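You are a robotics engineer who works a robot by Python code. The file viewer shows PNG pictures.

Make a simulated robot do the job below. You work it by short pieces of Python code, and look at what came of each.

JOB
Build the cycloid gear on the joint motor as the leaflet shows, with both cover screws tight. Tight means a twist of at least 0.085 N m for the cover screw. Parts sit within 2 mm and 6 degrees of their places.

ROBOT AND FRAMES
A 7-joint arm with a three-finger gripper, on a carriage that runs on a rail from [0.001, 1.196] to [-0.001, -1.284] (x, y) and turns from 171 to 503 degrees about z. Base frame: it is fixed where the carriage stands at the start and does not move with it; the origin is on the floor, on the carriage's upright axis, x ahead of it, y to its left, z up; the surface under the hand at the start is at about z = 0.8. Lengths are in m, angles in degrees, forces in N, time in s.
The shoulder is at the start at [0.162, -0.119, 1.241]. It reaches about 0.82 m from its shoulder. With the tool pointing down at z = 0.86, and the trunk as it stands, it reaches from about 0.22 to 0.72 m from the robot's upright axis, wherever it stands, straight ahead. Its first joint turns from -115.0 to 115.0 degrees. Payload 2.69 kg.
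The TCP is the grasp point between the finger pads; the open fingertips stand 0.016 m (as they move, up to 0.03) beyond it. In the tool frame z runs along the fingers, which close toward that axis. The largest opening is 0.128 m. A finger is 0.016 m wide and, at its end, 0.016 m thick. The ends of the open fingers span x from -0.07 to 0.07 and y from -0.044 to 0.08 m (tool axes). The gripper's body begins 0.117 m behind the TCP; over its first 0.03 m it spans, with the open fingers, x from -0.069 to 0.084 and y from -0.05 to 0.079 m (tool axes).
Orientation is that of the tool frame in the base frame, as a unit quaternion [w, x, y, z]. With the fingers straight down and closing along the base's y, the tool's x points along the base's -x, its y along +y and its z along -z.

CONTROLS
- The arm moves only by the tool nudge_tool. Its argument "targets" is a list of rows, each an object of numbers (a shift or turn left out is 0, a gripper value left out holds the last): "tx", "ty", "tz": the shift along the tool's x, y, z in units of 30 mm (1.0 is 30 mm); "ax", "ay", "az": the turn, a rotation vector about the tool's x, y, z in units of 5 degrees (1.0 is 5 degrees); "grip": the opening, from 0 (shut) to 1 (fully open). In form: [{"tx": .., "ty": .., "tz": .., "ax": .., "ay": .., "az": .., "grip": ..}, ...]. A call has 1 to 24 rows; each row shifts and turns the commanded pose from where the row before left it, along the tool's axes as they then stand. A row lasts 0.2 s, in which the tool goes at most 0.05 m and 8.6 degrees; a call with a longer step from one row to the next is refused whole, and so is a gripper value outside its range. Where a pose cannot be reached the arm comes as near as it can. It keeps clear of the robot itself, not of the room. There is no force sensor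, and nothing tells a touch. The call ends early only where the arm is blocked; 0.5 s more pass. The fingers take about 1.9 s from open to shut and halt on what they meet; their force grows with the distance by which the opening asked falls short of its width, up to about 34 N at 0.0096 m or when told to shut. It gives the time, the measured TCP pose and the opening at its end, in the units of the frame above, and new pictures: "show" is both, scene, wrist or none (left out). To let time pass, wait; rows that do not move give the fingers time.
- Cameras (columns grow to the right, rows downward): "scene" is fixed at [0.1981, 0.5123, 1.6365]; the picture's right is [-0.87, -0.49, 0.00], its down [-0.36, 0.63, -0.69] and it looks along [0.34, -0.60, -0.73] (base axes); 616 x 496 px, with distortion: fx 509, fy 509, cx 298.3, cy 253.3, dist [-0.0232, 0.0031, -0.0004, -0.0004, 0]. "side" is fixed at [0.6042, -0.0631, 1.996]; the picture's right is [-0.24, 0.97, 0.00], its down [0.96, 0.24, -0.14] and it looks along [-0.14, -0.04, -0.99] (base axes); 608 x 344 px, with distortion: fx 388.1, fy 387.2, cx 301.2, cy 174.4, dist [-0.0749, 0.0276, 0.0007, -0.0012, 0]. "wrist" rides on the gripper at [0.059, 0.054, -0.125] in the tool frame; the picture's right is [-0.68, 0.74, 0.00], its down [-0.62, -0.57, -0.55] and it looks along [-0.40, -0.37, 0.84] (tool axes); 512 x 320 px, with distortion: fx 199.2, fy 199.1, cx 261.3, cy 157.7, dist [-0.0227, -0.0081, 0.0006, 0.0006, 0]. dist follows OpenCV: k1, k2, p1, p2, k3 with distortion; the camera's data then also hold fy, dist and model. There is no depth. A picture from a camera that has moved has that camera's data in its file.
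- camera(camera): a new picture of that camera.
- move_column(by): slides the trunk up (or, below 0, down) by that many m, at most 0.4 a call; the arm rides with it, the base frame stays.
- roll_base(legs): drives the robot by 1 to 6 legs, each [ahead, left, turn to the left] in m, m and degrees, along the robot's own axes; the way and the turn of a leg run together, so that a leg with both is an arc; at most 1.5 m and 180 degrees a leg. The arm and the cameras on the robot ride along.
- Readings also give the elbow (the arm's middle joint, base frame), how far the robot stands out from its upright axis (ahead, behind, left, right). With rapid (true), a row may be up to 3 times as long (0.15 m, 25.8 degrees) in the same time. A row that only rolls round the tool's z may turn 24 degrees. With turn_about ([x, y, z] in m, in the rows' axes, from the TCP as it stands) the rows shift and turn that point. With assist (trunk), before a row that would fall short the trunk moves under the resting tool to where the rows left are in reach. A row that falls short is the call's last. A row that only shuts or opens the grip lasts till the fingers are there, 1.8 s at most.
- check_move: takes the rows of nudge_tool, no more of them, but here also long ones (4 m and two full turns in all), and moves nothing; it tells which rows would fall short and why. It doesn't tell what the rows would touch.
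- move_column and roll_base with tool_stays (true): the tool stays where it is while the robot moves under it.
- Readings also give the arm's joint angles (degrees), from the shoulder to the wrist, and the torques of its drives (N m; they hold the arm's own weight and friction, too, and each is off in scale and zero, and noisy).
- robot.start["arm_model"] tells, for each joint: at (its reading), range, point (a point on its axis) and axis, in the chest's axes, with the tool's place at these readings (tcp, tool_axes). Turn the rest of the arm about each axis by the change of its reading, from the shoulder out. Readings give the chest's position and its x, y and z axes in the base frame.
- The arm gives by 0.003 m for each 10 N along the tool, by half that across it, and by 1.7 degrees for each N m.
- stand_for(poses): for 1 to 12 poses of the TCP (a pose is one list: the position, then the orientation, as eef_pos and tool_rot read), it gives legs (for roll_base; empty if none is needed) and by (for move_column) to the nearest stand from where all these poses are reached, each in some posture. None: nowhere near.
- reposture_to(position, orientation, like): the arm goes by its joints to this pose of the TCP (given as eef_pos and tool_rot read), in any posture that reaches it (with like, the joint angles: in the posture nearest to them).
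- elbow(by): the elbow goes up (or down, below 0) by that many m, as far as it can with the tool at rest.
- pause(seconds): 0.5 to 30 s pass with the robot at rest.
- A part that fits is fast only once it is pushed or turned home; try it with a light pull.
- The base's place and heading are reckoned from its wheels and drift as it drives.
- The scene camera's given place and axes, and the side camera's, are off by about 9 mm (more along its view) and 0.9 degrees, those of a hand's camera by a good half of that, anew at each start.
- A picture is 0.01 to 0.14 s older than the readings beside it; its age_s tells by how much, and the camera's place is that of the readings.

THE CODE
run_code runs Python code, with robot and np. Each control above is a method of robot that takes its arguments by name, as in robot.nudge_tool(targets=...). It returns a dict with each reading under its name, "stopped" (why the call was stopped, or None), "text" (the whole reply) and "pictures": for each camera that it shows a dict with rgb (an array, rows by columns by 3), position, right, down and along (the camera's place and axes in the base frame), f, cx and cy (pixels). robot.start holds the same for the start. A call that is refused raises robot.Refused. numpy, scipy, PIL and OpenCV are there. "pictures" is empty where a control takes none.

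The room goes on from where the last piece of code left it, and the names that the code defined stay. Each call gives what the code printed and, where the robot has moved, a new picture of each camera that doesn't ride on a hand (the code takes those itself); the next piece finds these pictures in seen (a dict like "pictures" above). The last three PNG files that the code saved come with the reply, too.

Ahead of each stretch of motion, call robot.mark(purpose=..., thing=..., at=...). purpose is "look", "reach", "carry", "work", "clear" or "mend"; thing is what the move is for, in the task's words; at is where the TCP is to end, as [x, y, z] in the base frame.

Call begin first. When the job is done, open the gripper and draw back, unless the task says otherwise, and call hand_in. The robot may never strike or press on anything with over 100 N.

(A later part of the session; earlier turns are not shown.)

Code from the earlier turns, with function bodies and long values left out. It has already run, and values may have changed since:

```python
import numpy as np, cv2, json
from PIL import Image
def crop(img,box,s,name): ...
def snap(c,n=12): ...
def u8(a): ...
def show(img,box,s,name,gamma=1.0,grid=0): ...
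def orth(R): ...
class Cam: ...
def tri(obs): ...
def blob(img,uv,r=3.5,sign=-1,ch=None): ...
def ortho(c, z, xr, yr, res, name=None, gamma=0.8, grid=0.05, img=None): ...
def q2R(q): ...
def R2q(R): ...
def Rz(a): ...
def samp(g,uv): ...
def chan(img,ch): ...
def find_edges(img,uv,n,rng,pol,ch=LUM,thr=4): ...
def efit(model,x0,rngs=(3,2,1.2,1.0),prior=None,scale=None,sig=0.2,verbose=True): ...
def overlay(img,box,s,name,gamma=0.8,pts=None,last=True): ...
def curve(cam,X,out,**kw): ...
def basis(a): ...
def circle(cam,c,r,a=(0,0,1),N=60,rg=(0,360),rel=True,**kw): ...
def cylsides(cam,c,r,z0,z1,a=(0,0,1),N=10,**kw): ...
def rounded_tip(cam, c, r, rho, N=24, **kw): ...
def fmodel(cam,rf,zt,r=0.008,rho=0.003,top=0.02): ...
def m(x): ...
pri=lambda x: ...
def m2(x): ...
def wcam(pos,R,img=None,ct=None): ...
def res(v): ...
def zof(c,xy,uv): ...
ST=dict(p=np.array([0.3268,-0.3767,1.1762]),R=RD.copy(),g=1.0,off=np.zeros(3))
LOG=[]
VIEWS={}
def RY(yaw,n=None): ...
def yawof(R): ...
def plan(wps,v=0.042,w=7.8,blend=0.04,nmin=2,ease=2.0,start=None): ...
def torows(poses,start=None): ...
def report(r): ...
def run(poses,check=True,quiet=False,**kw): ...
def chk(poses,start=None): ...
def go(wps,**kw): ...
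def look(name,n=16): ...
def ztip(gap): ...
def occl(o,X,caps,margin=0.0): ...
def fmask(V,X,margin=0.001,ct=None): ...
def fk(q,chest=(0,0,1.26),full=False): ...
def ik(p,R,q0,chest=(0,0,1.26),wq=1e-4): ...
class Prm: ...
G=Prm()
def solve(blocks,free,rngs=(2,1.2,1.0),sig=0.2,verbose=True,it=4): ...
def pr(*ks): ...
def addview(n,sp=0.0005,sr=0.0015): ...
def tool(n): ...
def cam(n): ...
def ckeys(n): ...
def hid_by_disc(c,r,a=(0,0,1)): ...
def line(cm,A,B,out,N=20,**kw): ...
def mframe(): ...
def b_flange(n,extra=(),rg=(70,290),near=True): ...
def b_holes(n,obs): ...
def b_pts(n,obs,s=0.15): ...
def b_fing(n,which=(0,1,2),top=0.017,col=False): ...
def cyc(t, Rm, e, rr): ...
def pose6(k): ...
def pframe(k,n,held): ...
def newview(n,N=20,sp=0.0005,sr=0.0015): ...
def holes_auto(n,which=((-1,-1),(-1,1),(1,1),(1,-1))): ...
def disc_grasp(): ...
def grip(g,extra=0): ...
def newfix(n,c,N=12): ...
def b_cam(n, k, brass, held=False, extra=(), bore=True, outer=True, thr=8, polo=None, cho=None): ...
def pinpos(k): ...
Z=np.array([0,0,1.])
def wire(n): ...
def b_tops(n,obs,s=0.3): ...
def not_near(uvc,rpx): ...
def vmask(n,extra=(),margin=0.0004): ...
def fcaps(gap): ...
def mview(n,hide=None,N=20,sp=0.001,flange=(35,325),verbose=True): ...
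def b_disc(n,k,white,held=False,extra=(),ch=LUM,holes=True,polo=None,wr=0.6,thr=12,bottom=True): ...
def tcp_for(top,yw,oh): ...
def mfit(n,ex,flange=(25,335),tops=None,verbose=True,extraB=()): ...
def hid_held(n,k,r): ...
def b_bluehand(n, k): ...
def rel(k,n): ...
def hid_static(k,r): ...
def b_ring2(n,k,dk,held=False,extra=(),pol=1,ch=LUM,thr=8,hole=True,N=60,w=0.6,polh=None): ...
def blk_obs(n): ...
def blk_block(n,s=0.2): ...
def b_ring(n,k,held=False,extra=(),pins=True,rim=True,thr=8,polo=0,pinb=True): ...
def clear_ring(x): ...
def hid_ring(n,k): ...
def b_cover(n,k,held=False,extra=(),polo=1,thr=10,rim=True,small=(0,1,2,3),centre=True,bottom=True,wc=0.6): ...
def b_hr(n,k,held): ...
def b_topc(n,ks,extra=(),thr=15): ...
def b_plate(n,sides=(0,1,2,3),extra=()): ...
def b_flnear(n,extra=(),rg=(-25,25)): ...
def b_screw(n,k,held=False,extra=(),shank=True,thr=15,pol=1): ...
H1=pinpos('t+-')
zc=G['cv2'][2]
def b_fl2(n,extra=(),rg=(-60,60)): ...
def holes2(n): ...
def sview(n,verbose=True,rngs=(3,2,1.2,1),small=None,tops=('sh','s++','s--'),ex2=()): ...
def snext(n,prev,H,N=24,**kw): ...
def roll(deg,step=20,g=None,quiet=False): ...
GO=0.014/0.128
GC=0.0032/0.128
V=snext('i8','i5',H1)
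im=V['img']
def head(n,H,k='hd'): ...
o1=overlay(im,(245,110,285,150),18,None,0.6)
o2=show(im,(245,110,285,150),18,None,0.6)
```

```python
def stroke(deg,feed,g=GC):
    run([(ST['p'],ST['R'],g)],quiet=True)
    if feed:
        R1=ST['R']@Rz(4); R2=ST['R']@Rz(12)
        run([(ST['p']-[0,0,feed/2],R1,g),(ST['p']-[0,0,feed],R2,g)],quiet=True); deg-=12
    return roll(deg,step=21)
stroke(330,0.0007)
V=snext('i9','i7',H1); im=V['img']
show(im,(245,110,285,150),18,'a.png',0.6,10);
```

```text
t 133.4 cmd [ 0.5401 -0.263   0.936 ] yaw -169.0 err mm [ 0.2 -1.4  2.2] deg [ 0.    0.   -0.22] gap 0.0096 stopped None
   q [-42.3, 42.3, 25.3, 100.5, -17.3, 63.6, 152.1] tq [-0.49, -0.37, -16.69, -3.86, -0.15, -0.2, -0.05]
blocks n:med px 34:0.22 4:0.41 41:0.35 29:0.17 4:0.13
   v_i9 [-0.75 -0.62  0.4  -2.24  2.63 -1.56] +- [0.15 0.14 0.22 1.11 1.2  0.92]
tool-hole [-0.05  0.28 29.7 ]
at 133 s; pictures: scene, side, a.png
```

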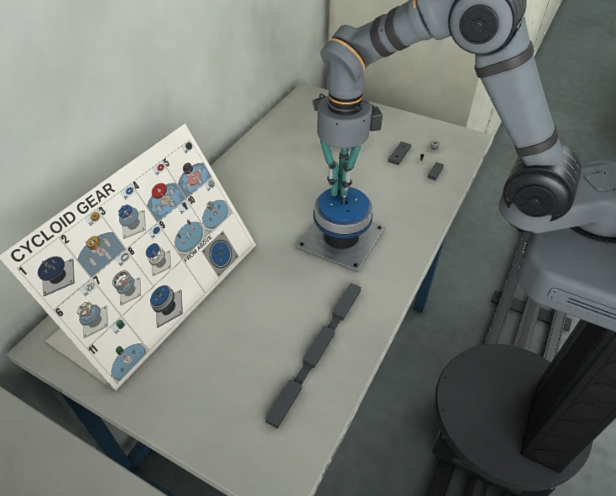

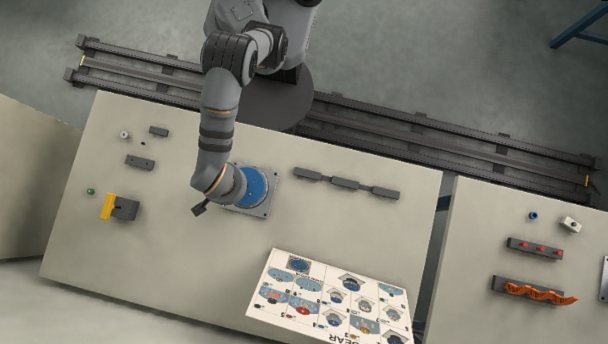

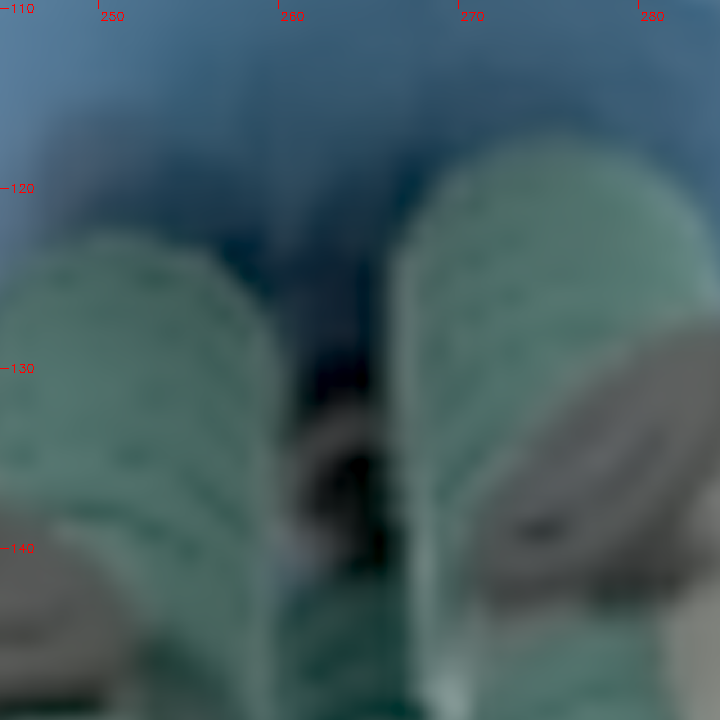

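```python
grip(GO); roll(-330,step=22)
V=snext('i10','i8',H1); head('i10',H1); a=show(V['img'],(245,110,285,150),18,None,0.6,10)
stroke(330,0)
V=snext('i11','i9',H1); b=show(V['img'],(245,110,285,150),18,None,0.6,10); Image.fromarray(np.hstack([a,b])).save('a.png')
```

```text
t 133.9 cmd [ 0.5401 -0.263   0.936 ] yaw -169.0 err mm [ 0.2 -1.2  2.2] deg [ 0.    0.   -0.22] gap 0.0136 stopped None
   q [-42.3, 42.3, 25.3, 100.5, -17.3, 63.6, 152.1] tq [0.09, -0.4, -16.38, -3.69, -0.12, -0.03, -0.06]
t 137.7 cmd [ 0.5401 -0.263   0.936 ] yaw 161.0 err mm [ 0.  -1.1  2.7] deg [-0.34  0.06  0.11] gap 0.0136 stopped None
   q [0.7, -19.3, 21.2, 107.5, -16.5, 60.1, -158.2] tq [0.4, -0.62, -15.24, -3.64, -0.09, -0.11, -0.05]
blocks n:med px 36:0.20 7:0.28 42:0.24 28:0.39 4:0.04
   v_i10 [-0.78 -1.04  0.7  -0.58  1.59 -2.16] +- [0.12 0.14 0.21 1.17 1.07 0.94]
tool-hole [-0.08 -0.14 30.  ]
blocks n:med px 20:0.39
head top above cover [-0.12 -0.07  6.8 ]
t 142.9 cmd [ 0.5401 -0.263   0.936 ] yaw -169.0 err mm [ 0.1 -1.3  1.7] deg [-0.24  0.09  0.02] gap 0.0094 stopped None
   q [-43.0, 43.2, 25.5, 100.3, -17.5, 63.6, 151.9] tq [0.7, -0.74, -20.02, -4.97, -0.13, -0.16, -0.06]
blocks n:med px 34:0.27 5:0.45 42:0.36 29:0.21 4:0.11
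   v_i11 [-0.58 -0.96 -0.11 -2.65  3.12 -0.74] +- [0.14 0.14 0.23 1.14 1.2  0.93]
tool-hole [ 0.12 -0.06 29.19]
at 143 s; pictures: scene, side, a.png
```

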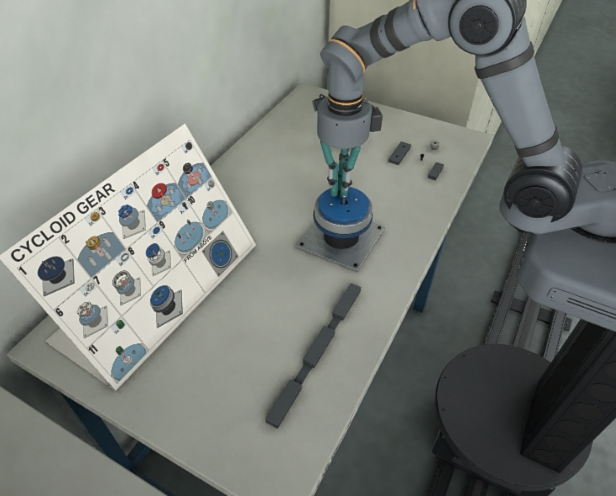

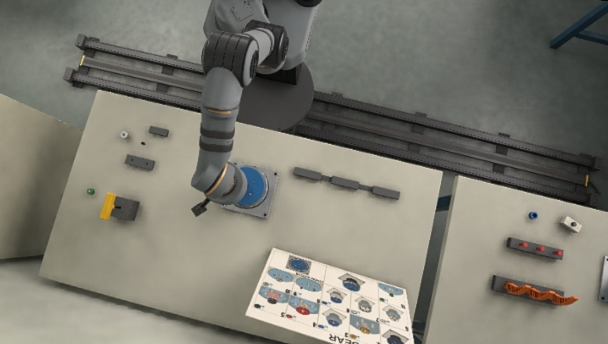

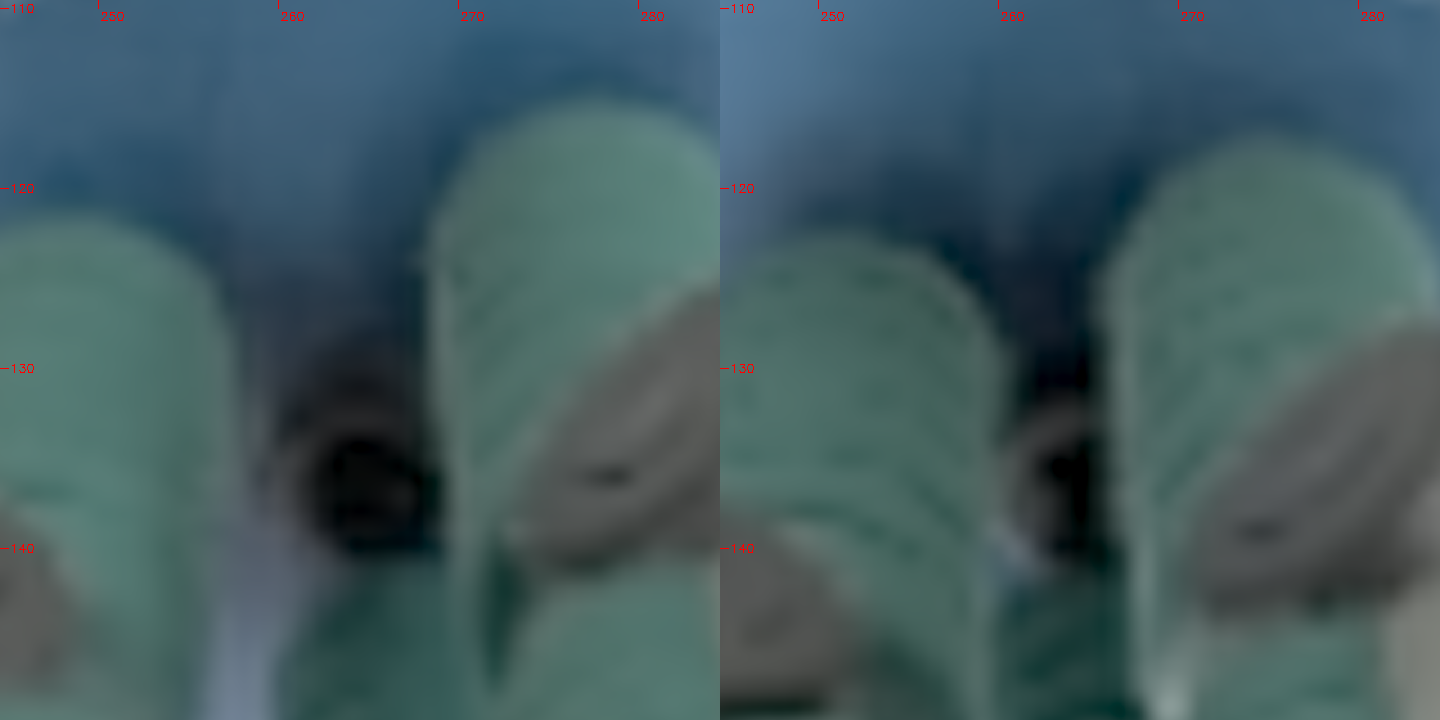

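```python
import inspect
print(ST['p'], yawof(ST['R']), ST['g'])
print(ST['r']['text'])
```

```text
[ 0.5401 -0.263   0.936 ] -169.00000000000006 0.025
time_s: 142.9
eef_pos: [0.5402, -0.2643, 0.9377]
tool_rot: [0.002, 0.995, 0.096, -0.001]
finger_gap: 0.0094
joint angles: [-43.0, 43.2, 25.5, 100.3, -17.5, 63.6, 151.9]
joint torques: [0.7, -0.74, -20.02, -4.97, -0.13, -0.16, -0.06]
elbow: [0.3299, -0.2643, 1.3247]
joints allow a turn about the tool's z of: [20.0, -340.0]
trunk travel left (down, up): [-0.698, 0.292]
robot x, y, heading: [-0.0007, -0.3656, 0.4]
stands out: [0.634, 0.218, 1.777, 1.124]
chest position: [0.0001, -0.3704, 1.0801]
chest axes: [[1.0, 0.003, -0.0004], [-0.003, 1.0, -0.0001], [0.0004, 0.0001, 1.0]]
at 143 s; pictures: none, as the robot has not moved
```

```python
V=newview('j0',24,0.002)
print(V.keys())
show(V['img'],(180,80,400,260),4,'j0.png')
for l in LOG[-14:]:
    print(np.round(l[0],4), round(yawof(l[1])), round(l[2],3), l[3].get('joint torques', l[3].get('joint_torques')), l[3]['finger_gap'])
```

```text
dict_keys(['img', 'p', 'R', 'g', 'r', 'given'])
[ 0.582  -0.5668  0.8379] 75 0.025 [-0.09, -0.38, -19.41, -3.43, -0.08, 0.01, -0.02] 0.0099
[ 0.54   -0.2631  0.9499] 155 0.025 [0.28, -0.62, -15.08, -3.68, -0.05, -0.13, -0.04] 0.0099
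[ 0.5401 -0.263   0.9367] 155 0.025 [0.87, -0.56, -13.09, -3.41, -0.11, -0.01, -0.03] 0.0099
[ 0.5401 -0.263   0.9367] -5 0.025 [-0.53, -0.01, -13.94, -3.32, -0.15, -0.09, -0.03] 0.0099
[ 0.5401 -0.263   0.9367] -169 0.025 [0.67, -0.77, -14.4, -3.36, -0.06, 0.41, -0.07] 0.0099
[ 0.5401 -0.263   0.9367] -169 0.109 [0.49, -0.73, -16.29, -3.98, -0.1, -0.01, -0.08] 0.0137
[ 0.5401 -0.263   0.9367] 161 0.109 [0.34, -0.57, -14.75, -3.65, -0.1, -0.05, -0.06] 0.0137
[ 0.5401 -0.263   0.9367] 161 0.025 [0.26, -0.59, -15.28, -3.96, -0.14, -0.24, -0.06] 0.0103
[ 0.5401 -0.263   0.936 ] 149 0.025 [-0.43, -0.01, -14.17, -3.52, -0.15, 0.01, -0.03] 0.0096
[ 0.5401 -0.263   0.936 ] -169 0.025 [-0.49, -0.37, -16.69, -3.86, -0.15, -0.2, -0.05] 0.0096
[ 0.5401 -0.263   0.936 ] -169 0.109 [0.09, -0.4, -16.38, -3.69, -0.12, -0.03, -0.06] 0.0136
[ 0.5401 -0.263   0.936 ] 161 0.109 [0.4, -0.62, -15.24, -3.64, -0.09, -0.11, -0.05] 0.0136
[ 0.5401 -0.263   0.936 ] 161 0.025 [0.11, -0.72, -14.39, -3.63, -0.09, 0.11, -0.1] 0.0098
[ 0.5401 -0.263   0.936 ] -169 0.025 [0.7, -0.74, -20.02, -4.97, -0.13, -0.16, -0.06] 0.0094
at 143 s; pictures: j0.png
```

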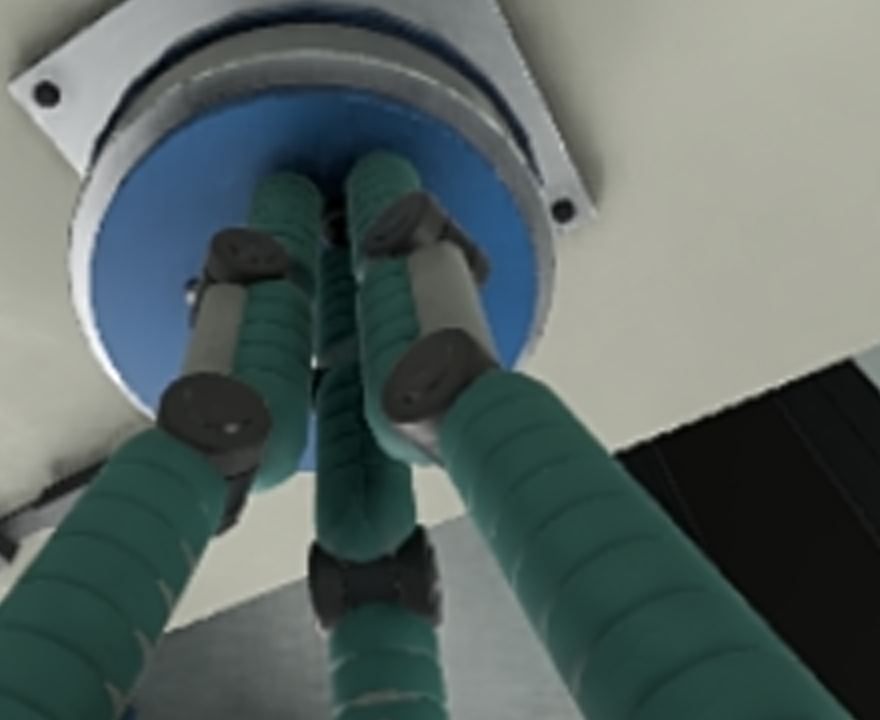

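```python
def tqs(n=12):
    T=[]
    for i in range(n):
        r=robot.camera(camera='wrist')
        if 'joint torques' not in r: return None
        T.append(r['joint torques'])
    T=np.array(T); return T.mean(0),T.std(0)
print(tqs())
robot.mark(purpose='work',thing='first cover screw',at=[float(x) for x in ST['p']])
grip(GO); roll(-330,step=22)
print(tqs())
V=snext('j1','i10',H1); head('j1',H1)
show(V['img'],(220,90,310,170),9,'j1.png',gamma=0.7)
```

```text
None
t 144.1 cmd [ 0.5401 -0.263   0.936 ] yaw -169.0 err mm [ 0.2 -1.4  2.7] deg [-0.24  0.09  0.02] gap 0.0134 stopped None
   q [-42.9, 43.0, 25.5, 100.1, -17.6, 63.9, 151.8] tq [-0.47, -0.37, -16.15, -3.87, -0.05, -0.12, -0.03]
t 147.9 cmd [ 0.5401 -0.263   0.936 ] yaw 161.0 err mm [-0.1 -0.3  1.9] deg [-0.06  0.36  0.13] gap 0.0134 stopped None
   q [1.2, -19.9, 21.4, 107.0, -16.3, 60.8, -158.7] tq [0.14, -0.31, -15.61, -3.77, -0.01, -0.1, -0.02]
None
blocks n:med px 35:0.16 7:0.53 40:0.40 28:0.28 4:0.14
   v_j1 [-1.03 -0.42  0.88 -0.19  2.6  -1.94] +- [0.13 0.15 0.2  1.2  1.07 0.94]
tool-hole [-0.33  0.48 30.18]
blocks n:med px 33:0.16
head top above cover [-0.16 -0.11  7.2 ]
at 148 s; pictures: scene, side, j1.png
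```

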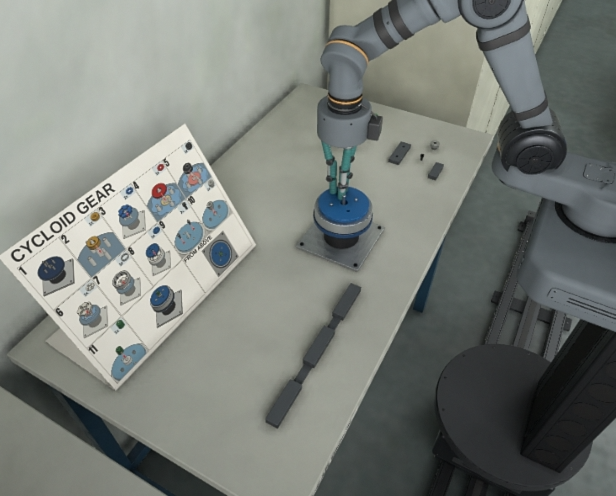

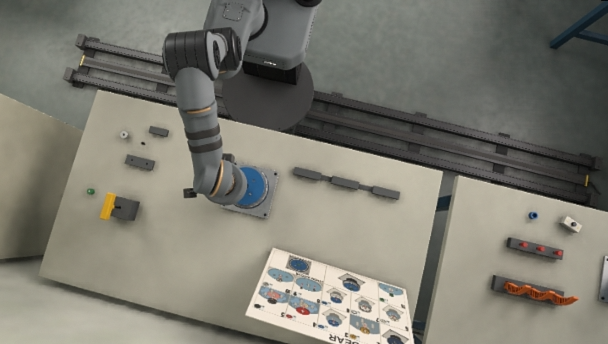

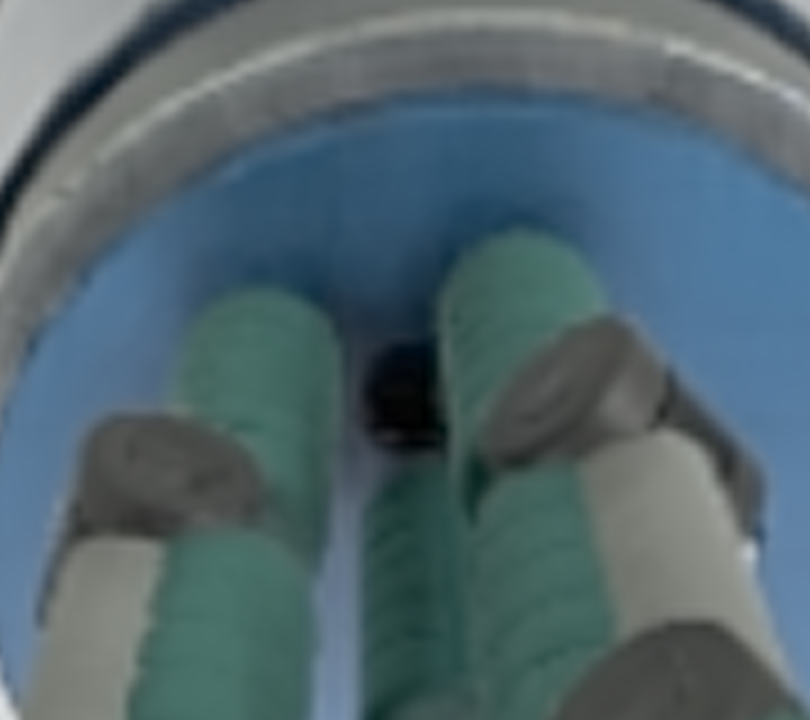

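```python
def t7(): return ST['r']['joint torques'][6]
stroke(165,0.0005)
if abs(t7()+0.04)<0.10:
    roll(165,step=21)
```

```text
t 151.8 cmd [ 0.5401 -0.263   0.9355] yaw -4.0 err mm [-0.1 -0.7  0.9] deg [ 0.11 -0.12 -0.01] gap 0.0095 stopped None
   q [-21.7, 13.9, 20.7, 108.6, -15.7, 59.4, -3.9] tq [-0.38, -0.04, -14.92, -3.66, -0.07, -0.24, 0.0]
t 154.6 cmd [ 0.5401 -0.263   0.9355] yaw -169.0 err mm [-1.3 -0.9  2.4] deg [0.1  0.13 0.25] gap 0.0095 stopped None
   q [-42.6, 42.9, 25.5, 100.3, -17.2, 63.7, 151.2] tq [0.58, -0.85, -19.91, -5.14, -0.11, -0.04, -0.06]
at 155 s; pictures: scene, side
```

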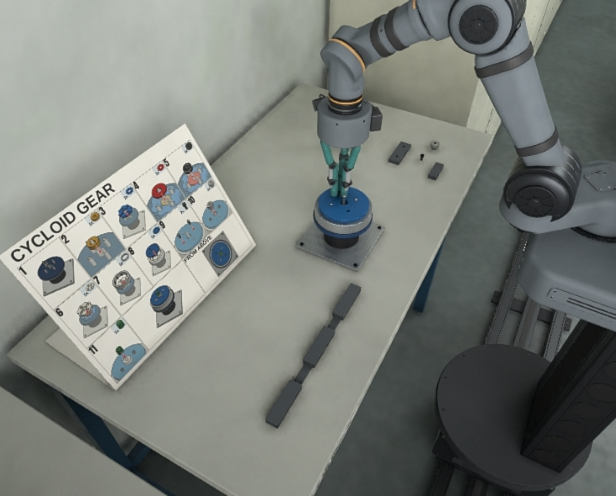

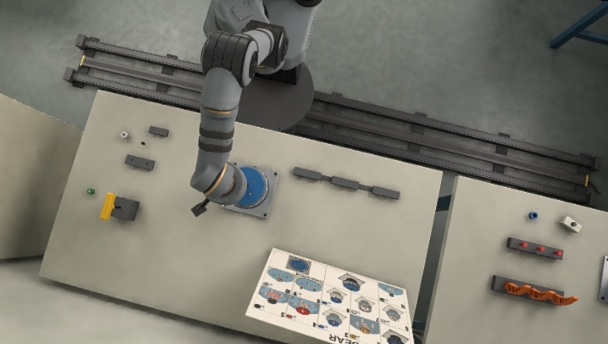

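```python
V=snext('j2','i11',H1)
a=show(VIEWS['i11']['img'],(220,90,310,170),6,None,gamma=0.7); b=show(V['img'],(220,90,310,170),6,None,gamma=0.7)
Image.fromarray(np.hstack([a,b])).save('j2.png')
for k in ['i5','i6','i7','i8','i9','i10','i11','j1','j2']:
    if k in VIEWS: print(k, round(yawof(VIEWS[k]['R'])), VIEWS[k]['g'], VIEWS[k]['p'], np.round((tool(k)[0]-[H1[0],H1[1],zc])*1000,2))
```

```text
blocks n:med px 34:0.14 4:0.41 40:0.46 29:0.25 4:0.20
   v_j2 [-0.84 -0.57  0.27 -1.26  2.4   2.31] +- [0.15 0.13 0.21 1.11 1.22 0.95]
tool-hole [-0.14  0.33 29.07]
i5 155 0.025 [ 0.5401 -0.263   0.9367] [-0.02 -0.08 31.81]
i6 -5 0.025 [ 0.5401 -0.263   0.9367] [-0.19  0.19 31.9 ]
i7 -169 0.025 [ 0.5401 -0.263   0.9367] [ 0.25 -0.01 31.2 ]
i8 161 0.109375 [ 0.5401 -0.263   0.9367] [-0.13  0.46 30.63]
i9 -169 0.025 [ 0.5401 -0.263   0.936 ] [-0.05  0.28 29.7 ]
i10 161 0.109375 [ 0.5401 -0.263   0.936 ] [-0.08 -0.14 30.  ]
i11 -169 0.025 [ 0.5401 -0.263   0.936 ] [ 0.12 -0.06 29.19]
j1 161 0.109375 [ 0.5401 -0.263   0.936 ] [-0.33  0.48 30.18]
j2 -169 0.025 [ 0.5401 -0.263   0.9355] [-0.14  0.33 29.07]
at 155 s; pictures: j2.png
```

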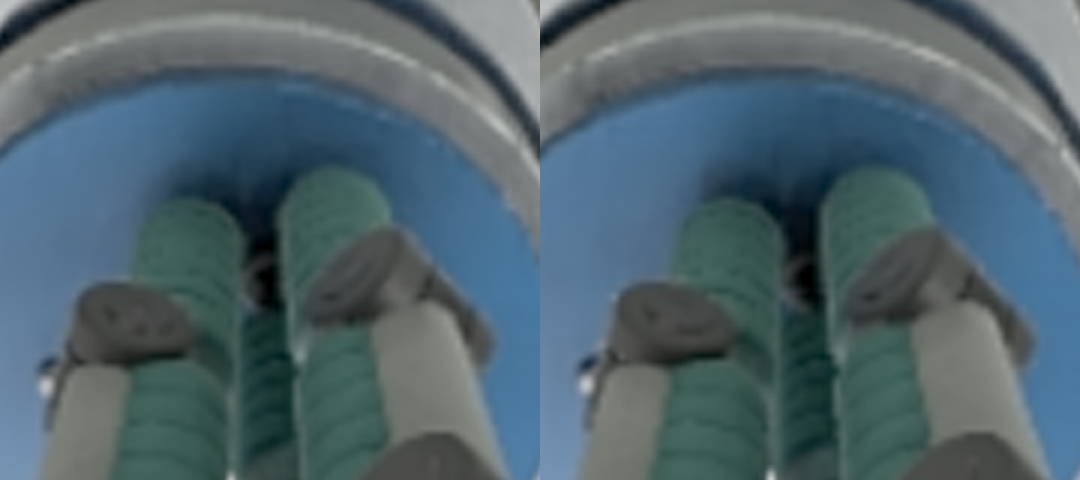

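```python
grip(GO); roll(-330,step=22)
V=snext('j3','j1',H1); head('j3',H1)
ims=[]
for k in ['i8','i10','j1','j3']:
    head(k,H1)
    cm=cam(k); c=cm.proj(np.array([[H1[0],H1[1],zc]]))[0]
    print(k,c)
    ims.append(show(VIEWS[k]['img'],(c[0]-12,c[1]-10,c[0]+12,c[1]+20),12,None,gamma=0.55))
Image.fromarray(np.hstack(ims)).save('j3.png')
```

```text
t 155.8 cmd [ 0.5401 -0.263   0.9355] yaw -169.0 err mm [-0.8 -1.6  2.4] deg [-0.02  0.23  0.25] gap 0.0135 stopped None
   q [-42.5, 42.8, 25.5, 100.1, -17.3, 64.1, 151.2] tq [-0.53, -0.39, -16.15, -3.67, -0.05, -0.13, -0.02]
t 159.6 cmd [ 0.5401 -0.263   0.9355] yaw 161.0 err mm [-1.3 -1.1  2. ] deg [-0.23  0.04  0.11] gap 0.0135 stopped None
   q [1.2, -20.0, 21.3, 107.4, -16.4, 60.1, -158.2] tq [0.45, -0.76, -15.54, -3.91, -0.11, 0.06, -0.04]
blocks n:med px 35:0.22 6:0.24 42:0.22 27:0.35 4:0.06
   v_j3 [-1.11 -0.93  0.76 -0.44  1.16 -1.53] +- [0.12 0.14 0.21 1.17 1.06 0.93]
tool-hole [-0.41 -0.03 29.56]
blocks n:med px 32:0.26
head top above cover [-0.09 -0.09  5.41]
blocks n:med px 32:0.19
head top above cover [0.07 0.02 8.8 ]
i8 [264.5791 131.6372]
blocks n:med px 20:0.39
head top above cover [-0.12 -0.07  6.8 ]
i10 [264.2903 132.515 ]
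blocks n:med px 33:0.16
head top above cover [-0.16 -0.11  7.2 ]
j1 [264.3542 131.7402]
blocks n:med px 32:0.26
head top above cover [-0.09 -0.09  5.41]
j3 [264.0465 132.4802]
at 160 s; pictures: scene, side, j3.png
```

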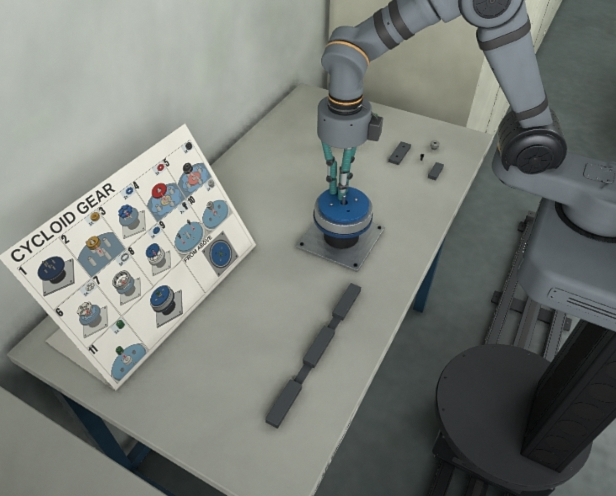

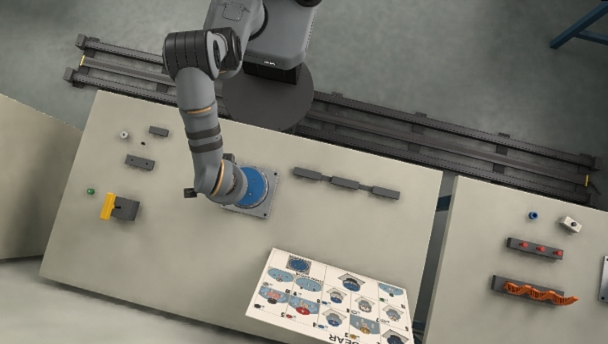

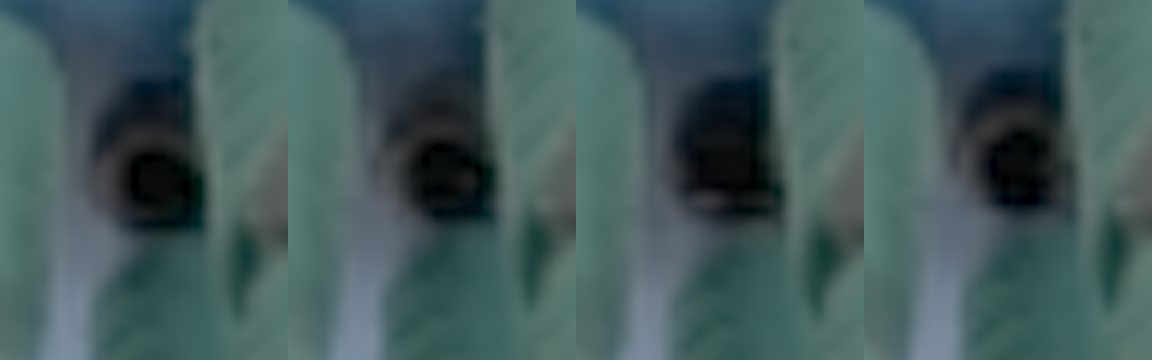

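```python
grip(0.0)
for i in range(3):
    roll(100,step=20)
    if abs(t7()+0.04)>0.08: break
```

```text
t 160.3 cmd [ 0.5401 -0.263   0.9355] yaw 161.0 err mm [-1.  -1.3  1.9] deg [-0.23  0.04  0.11] gap 0.0093 stopped None
   q [1.2, -20.0, 21.3, 107.4, -16.4, 60.1, -158.2] tq [-0.63, -0.63, -14.91, -3.82, -0.04, 0.24, -0.01]
t 162.1 cmd [ 0.5401 -0.263   0.9355] yaw 61.0 err mm [-1.  -1.7  2. ] deg [0.   0.   0.18] gap 0.0087 stopped None
   q [-12.9, 0.8, 20.1, 109.4, -15.8, 59.1, -64.7] tq [-0.4, -0.46, -14.27, -4.05, -0.09, -0.01, -0.06]
t 163.8 cmd [ 0.5401 -0.263   0.9355] yaw -39.0 err mm [-1.  -1.6  2.1] deg [0.   0.   0.36] gap 0.0081 stopped None
   q [-26.1, 20.0, 21.2, 107.4, -16.1, 60.1, 28.7] tq [-1.25, -0.48, -15.02, -3.13, 0.28, 0.44, 0.14]
at 164 s; pictures: scene, side
```

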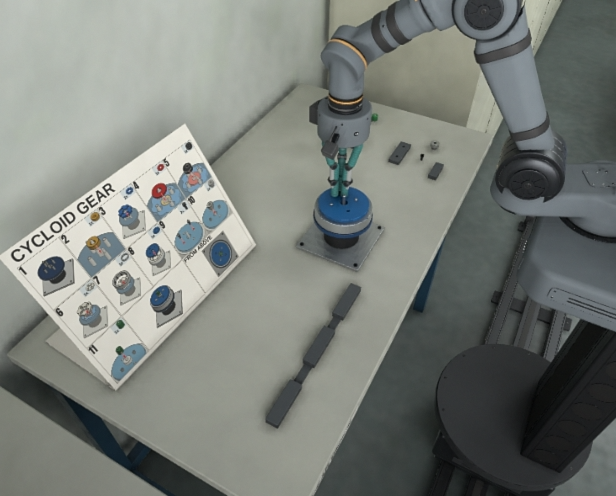

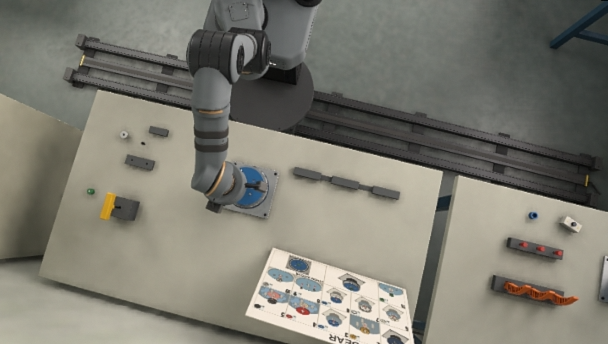

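```python
T=[]
for i in range(3):
    r=robot.pause(seconds=0.5); T.append(r['joint torques']); print(r['joint torques'],r['finger_gap'],r['tool_rot'])
V=snext('j4','i6',H1)
show(V['img'],(200,70,330,190),7,'j4.png',gamma=0.7)
# baseline of joint 7 over the log
B=np.array([[l[3]['joint angles'][6],l[3]['joint torques'][6]] for l in LOG if 'joint torques' in l[3]])
print(len(B), B[:-1,1].mean(), B[:-1,1].std())
print(np.round(B[-24:].T,2))
```

```text
[-1.64, -0.93, -14.95, -3.13, 0.32, 0.48, 0.04] 0.0081 [-0.001, 0.333, 0.943, 0.001]
[-1.61, -1.09, -14.79, -3.72, 0.4, 0.73, -0.05] 0.0081 [-0.001, 0.333, 0.943, 0.001]
[-2.23, -1.24, -14.79, -3.39, 0.31, 0.71, 0.0] 0.0081 [0.0, 0.333, 0.943, 0.0]
blocks n:med px 50:0.18 53:0.15 10:0.23 33:0.18 2:0.14
   v_j4 [-0.93 -0.76  0.89 -0.95  1.93 -0.11] +- [0.08 0.1  0.17 0.98 1.   1.08]
tool-hole [-0.23  0.14 29.69]
76 -0.0368 0.028150074008191646
[[-153.5  -152.4    -2.5   152.3   152.   -159.1  -159.3  -147.5   152.1   152.1  -158.2  -158.3   151.9   151.8  -158.7  -158.6  -147.1    -3.9   151.2
   151.2  -158.2  -158.2   -64.7    28.7 ]
 [  -0.04   -0.03   -0.03   -0.07   -0.08   -0.06   -0.06   -0.03   -0.05   -0.06   -0.05   -0.1    -0.06   -0.03   -0.02    0.01   -0.04    0.     -0.06
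    -0.02   -0.04   -0.01   -0.06    0.14]]
at 165 s; pictures: scene, side, j4.png
```

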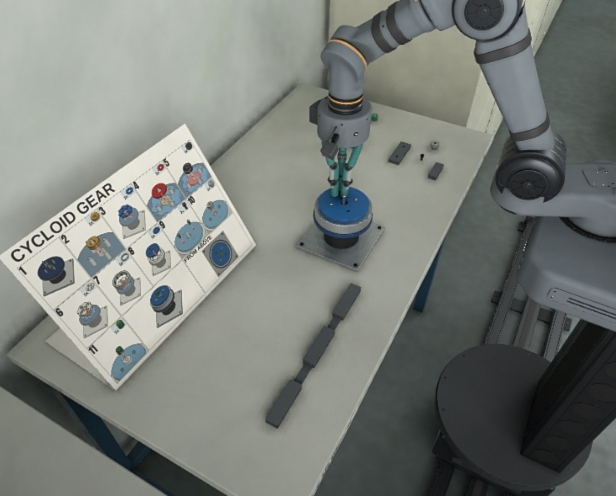

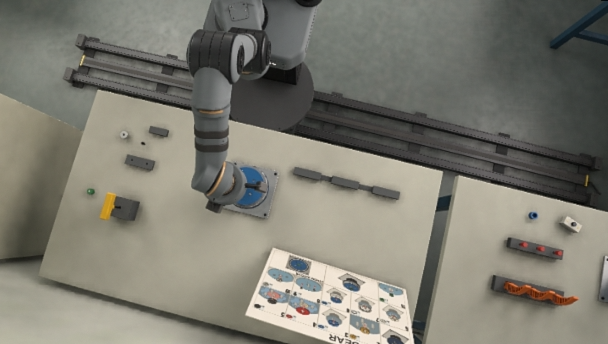

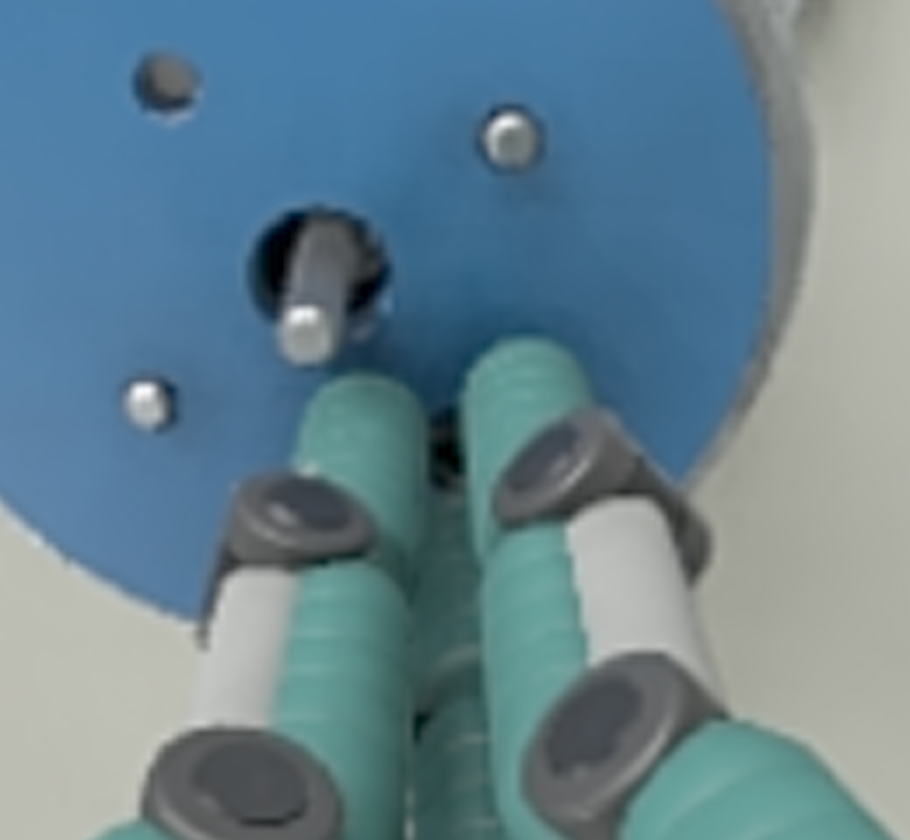

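```python
roll(24,step=12)
print('twist',t7()+0.037)
```

```text
t 166.1 cmd [ 0.5401 -0.263   0.9355] yaw -63.0 err mm [-1.  -1.5  2.1] deg [-0.1   0.06  0.33] gap 0.0089 stopped None
   q [-29.3, 24.5, 21.8, 106.5, -16.4, 60.6, 51.4] tq [-2.0, -0.93, -14.84, -3.95, 0.38, 0.51, 0.15]
twist 0.187
at 166 s; pictures: scene, side
```

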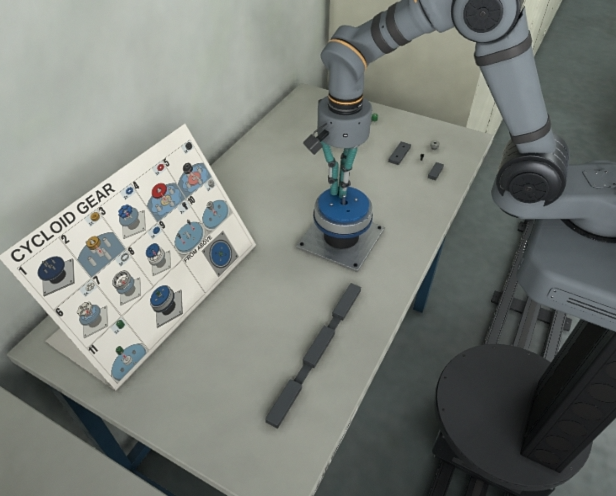

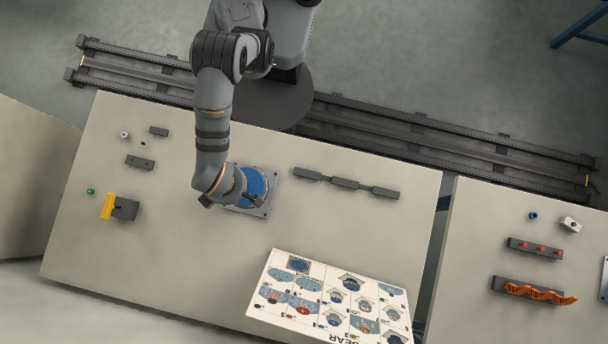

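```python
print([k for k in VIEWS])
print([k for k in G.v])
for l in LOG[-28:-20]:
    print(np.round(l[0],4), round(yawof(l[1])), round(l[2],3), l[3]['finger_gap'], l[3]['joint angles'])
```

```text
['start', 'm1', 'w1', 'w2', 'w3', 'w4', 'w5', 'b1', 'b2', 'b3', 'b4', 'b5', 'b6', 'c1', 'c2', 'c3', 'c4', 'c5', 'c6', 'c7', 'd0', 'd1', 'd2', 'd3', 'd4', 'd5', 'd6', 'e1', 'e2', 'e3', 'e4', 'e5', 'f1', 'f2', 'f3', 'f4', 'f5', 'g1', 'g2', 'g3', 'g4', 'g5', 'h1', 'h2', 'h3', 'h4', 'h5', 'i1', 'i2', 'i3', 'i4', 'i5', 'i6', 'i7', 'i8', 'i9', 'i10', 'i11', 'j0', 'j1', 'j2', 'j3', 'j4']
['he', 'cS', 'cD', 'mot', 'mdim', 'pin', 'fing', 'v_start', 'v_m1', 'v_w1', 'p_blk1', 'p_blk2', 'p_cov1', 'p_cov2', 'p_cov3', 'p_cov4', 'p_grey', 'p_red', 'p_green', 'p_black', 'p_scr1', 'p_scr2', 'zt_start', 'zt_m1', 'zt_w1', 'dd', 'wd0', 'v_w2', 'v_w3', 'wh1', 'v_w4', 'v_w5', 'wd1', 'wh2', 'zt_w5', 'v_b1', 'cd', 'zt_b1', 'br0', 'pr', 'v_b2', 'v_b3', 'bd0', 'zt_b3', 'brh', 'brh2', 'v_b4', 'v_b5', 'v_b6', 'v_c1', 'v_c2', 'bdh', 'v_c3', 'bdh3', 'v_c4', 'bdh4', 'v_c5', 'bdh5', 'v_c6', 'bd1', 'v_c7', 'wa0', 'wad', 'bk0', 'v_d0', 'v_d1', 'zt_d1', 'v_d2', 'v_d3', 'wah', 'v_d4', 'v_d5', 'v_d6', 'wa1', 'v_e1', 'bk1', 'v_e2', 'v_e3', 'bkh', 'v_e4', 'bkh2', 'v_e5', 'bk2', 'v_f1', 'v_f2', 'wdh', 'v_f3', 'wdh3', 'v_f4', 'wdh4', 'v_f5', 'wd2', 'rg0', 'rd', 'v_g1', 'v_g2', 'rgh', 'v_g3', 'rgh3', 'v_g4', 'rgh4', 'v_g5', 'rg1', 'cvd', 'cv0', 'v_h1', 'cv1', 'hr', 'v_h2', 'cvh', 'v_h3', 'prt', 'pl', 'cvh3', 'v_h4', 'cvh4', 'v_h5', 'cv2', 'sd', 'sc1', 'sc2', 'v_i1', 'sc1b', 'v_i2', 'v_i3', 'sch', 'v_i4', 'v_i5', 'v_i6', 'v_i7', 'v_i8', 'hd', 'v_i9', 'v_i10', 'v_i11', 'v_j0', 'v_j1', 'v_j2', 'v_j3', 'v_j4']
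[ 0.5807 -0.5676  0.8487] 75 0.175 0.0222 [15.5, 7.4, 40.9, 95.3, -14.0, 51.3, -111.2]
[ 0.582  -0.5668  0.8379] 75 0.135 0.017 [15.5, 7.5, 42.1, 95.9, -12.7, 48.7, -111.0]
[ 0.582  -0.5668  0.8379] 75 0.025 0.0099 [15.5, 7.5, 42.1, 95.9, -12.7, 48.7, -111.0]
[ 0.54   -0.2631  0.9499] 155 0.025 0.0099 [0.9, -19.4, 19.8, 105.8, -17.4, 63.8, -153.5]
[ 0.5401 -0.263   0.9367] 155 0.025 0.0099 [1.1, -19.6, 21.0, 107.3, -16.3, 60.5, -152.4]
[ 0.5401 -0.263   0.9367] -5 0.025 0.0099 [-21.4, 13.4, 20.5, 108.3, -16.0, 59.9, -2.5]
[ 0.5401 -0.263   0.9367] -169 0.025 0.0099 [-42.6, 42.6, 25.2, 100.5, -17.4, 63.6, 152.3]
[ 0.5401 -0.263   0.9367] -169 0.109 0.0137 [-42.5, 42.6, 25.3, 100.6, -17.2, 63.4, 152.0]
at 166 s; pictures: none, as the robot has not moved
```

```python
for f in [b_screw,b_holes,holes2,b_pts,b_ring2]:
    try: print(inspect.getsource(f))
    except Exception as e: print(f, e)
print(type(blk_obs))
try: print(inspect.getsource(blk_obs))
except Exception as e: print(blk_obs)
for k in ['sc1','sc1b','sc2','sd','sch','v_i1','v_i2','v_i3','v_i4','v_e1','v_d0','v_d1','p_grey','p_green','p_scr2','p_blk1','p_blk2']: pr(k) if False else print(k,G[k])
for k in ['i1','i2','i3','e1','d0','d1','c7','b3']: print(k,VIEWS[k]['p'],round(yawof(VIEWS[k]['R'])),VIEWS[k]['g'], [b[0] for b in VIEWS[k].get('B',[])])
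```

```text
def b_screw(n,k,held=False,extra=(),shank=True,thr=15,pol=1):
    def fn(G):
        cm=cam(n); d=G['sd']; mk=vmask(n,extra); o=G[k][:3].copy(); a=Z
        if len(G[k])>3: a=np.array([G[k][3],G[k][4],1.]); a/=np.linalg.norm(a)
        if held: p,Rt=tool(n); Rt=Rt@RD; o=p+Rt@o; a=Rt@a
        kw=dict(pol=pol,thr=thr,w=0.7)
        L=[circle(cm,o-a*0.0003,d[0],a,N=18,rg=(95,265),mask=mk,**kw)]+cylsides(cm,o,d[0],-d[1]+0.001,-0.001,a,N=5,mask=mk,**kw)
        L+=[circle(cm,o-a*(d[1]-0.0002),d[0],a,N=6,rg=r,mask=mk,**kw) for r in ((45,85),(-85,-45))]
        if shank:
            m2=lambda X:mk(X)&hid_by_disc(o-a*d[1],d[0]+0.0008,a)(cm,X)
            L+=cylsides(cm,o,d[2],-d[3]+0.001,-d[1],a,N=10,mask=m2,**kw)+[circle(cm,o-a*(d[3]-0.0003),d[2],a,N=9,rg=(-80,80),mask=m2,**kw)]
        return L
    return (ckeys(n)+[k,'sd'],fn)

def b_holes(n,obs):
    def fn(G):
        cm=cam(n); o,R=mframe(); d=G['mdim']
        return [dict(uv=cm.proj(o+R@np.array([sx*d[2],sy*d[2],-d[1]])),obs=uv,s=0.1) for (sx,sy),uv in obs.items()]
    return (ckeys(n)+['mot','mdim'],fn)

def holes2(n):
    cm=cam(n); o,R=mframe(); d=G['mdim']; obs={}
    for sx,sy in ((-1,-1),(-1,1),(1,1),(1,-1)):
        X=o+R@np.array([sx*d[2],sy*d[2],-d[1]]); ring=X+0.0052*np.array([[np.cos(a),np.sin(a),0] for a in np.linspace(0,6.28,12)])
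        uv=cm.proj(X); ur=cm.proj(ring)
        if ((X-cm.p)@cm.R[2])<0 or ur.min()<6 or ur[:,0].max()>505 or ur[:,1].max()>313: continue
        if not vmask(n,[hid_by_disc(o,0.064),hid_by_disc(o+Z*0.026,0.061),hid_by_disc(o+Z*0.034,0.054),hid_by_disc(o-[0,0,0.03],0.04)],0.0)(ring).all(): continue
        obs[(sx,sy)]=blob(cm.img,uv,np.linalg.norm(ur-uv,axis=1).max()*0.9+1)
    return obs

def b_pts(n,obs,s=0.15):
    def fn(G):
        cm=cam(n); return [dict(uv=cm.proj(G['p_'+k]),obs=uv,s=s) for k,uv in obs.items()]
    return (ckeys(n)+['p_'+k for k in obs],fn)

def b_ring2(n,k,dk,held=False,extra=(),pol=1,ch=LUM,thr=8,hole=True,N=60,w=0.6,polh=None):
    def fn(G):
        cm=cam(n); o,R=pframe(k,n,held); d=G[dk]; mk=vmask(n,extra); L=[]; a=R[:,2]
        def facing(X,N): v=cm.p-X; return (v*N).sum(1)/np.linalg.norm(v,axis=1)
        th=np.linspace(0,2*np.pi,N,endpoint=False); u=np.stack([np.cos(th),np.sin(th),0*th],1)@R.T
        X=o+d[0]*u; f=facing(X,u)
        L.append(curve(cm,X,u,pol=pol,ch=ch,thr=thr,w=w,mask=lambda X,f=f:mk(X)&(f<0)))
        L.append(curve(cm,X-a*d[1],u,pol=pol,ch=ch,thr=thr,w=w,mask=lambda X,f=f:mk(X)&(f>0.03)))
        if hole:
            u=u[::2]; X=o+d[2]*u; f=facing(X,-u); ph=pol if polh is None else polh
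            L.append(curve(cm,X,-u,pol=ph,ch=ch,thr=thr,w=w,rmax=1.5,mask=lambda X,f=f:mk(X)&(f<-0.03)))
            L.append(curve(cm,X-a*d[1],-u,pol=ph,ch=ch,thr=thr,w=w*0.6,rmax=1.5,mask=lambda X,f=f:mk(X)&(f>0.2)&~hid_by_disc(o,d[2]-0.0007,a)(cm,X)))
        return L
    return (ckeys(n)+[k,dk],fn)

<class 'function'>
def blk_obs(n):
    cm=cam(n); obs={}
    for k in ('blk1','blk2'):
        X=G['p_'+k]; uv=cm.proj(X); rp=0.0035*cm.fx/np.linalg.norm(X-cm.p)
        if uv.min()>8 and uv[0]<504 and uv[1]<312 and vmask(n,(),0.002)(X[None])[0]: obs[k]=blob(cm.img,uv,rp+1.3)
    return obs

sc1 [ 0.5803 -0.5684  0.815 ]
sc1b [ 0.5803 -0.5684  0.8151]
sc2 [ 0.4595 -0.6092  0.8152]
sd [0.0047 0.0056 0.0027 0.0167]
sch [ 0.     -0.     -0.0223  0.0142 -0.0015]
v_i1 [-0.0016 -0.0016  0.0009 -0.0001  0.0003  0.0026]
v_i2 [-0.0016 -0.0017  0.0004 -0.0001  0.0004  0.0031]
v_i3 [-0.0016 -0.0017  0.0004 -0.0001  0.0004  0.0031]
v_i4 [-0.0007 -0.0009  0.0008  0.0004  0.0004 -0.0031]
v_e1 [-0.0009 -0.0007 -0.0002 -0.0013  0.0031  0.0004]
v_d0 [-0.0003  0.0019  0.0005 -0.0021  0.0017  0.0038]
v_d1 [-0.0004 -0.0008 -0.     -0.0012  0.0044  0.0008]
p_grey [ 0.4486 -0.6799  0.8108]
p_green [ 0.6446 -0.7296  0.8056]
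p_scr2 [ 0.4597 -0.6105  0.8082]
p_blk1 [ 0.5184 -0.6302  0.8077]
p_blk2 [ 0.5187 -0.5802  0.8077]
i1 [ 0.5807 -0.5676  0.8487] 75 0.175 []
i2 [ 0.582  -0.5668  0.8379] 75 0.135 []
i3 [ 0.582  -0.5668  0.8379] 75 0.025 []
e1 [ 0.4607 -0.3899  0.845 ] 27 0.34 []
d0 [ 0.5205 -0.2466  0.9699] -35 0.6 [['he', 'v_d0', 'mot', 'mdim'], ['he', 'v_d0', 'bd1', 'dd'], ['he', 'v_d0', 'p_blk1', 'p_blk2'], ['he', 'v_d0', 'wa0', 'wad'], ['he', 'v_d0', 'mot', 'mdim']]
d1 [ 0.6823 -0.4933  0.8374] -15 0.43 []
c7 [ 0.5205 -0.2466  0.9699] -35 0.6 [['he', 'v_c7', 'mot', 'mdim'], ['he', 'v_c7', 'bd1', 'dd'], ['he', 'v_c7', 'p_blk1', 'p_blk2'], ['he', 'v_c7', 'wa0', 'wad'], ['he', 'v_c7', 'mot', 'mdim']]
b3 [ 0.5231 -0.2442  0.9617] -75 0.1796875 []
at 166 s; pictures: none, as the robot has not moved
```

```python
p0=ST['p'].copy()
hov=np.array([G['sc2'][0]+0.0012,G['sc2'][1]+0.0014,0.8487])
robot.mark(purpose='clear',thing='first cover screw',at=[float(p0[0]),float(p0[1]),0.975])
grip(GO)
robot.mark(purpose='reach',thing='second cover screw',at=[float(x) for x in hov])
wps=[(p0+[0,0,0.045],RY(-57),GO),(np.array([0.485,-0.50,0.975]),RY(35),0.175),(hov+[0,0,0.04],RY(70),0.175),(hov,RY(70),0.175)]
ps=plan(wps,v=[0.02,0.042,0.042,0.02],w=8.2,blend=[0.018,0.06,0.025])
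print(len(ps)); print(chk(ps[:24])['text'])
run(ps)
V=newview('k1',24,0.0015); G.v['v_k1'][:]=G['v_i1']; G.mu['v_k1'][:3]=[-0.001,-0.0012,0.0006]
show(V['img'],(0,0,512,320),2.2,'k1.png',gamma=0.9,grid=50)
```

```text
t 166.8 cmd [ 0.5401 -0.263   0.9355] yaw -63.0 err mm [-1.1 -1.2  2.1] deg [-0.1   0.06  0.17] gap 0.0133 stopped None
   q [-29.3, 24.5, 21.8, 106.5, -16.4, 60.6, 51.7] tq [-0.81, -0.56, -14.83, -4.01, -0.1, 0.03, -0.01]
22
every row is in reach
t 171.7 cmd [ 0.4607 -0.6078  0.8487] yaw 70.0 err mm [-0.5 -0.   3.2] deg [-0.03 -0.16  0.05] gap 0.0215 stopped None
   q [24.6, 9.5, 27.8, 123.3, -8.5, 33.3, -112.6] tq [-0.4, -0.42, -15.25, -2.54, -0.12, -0.01, -0.03]
at 172 s; pictures: scene, side, k1.png
```

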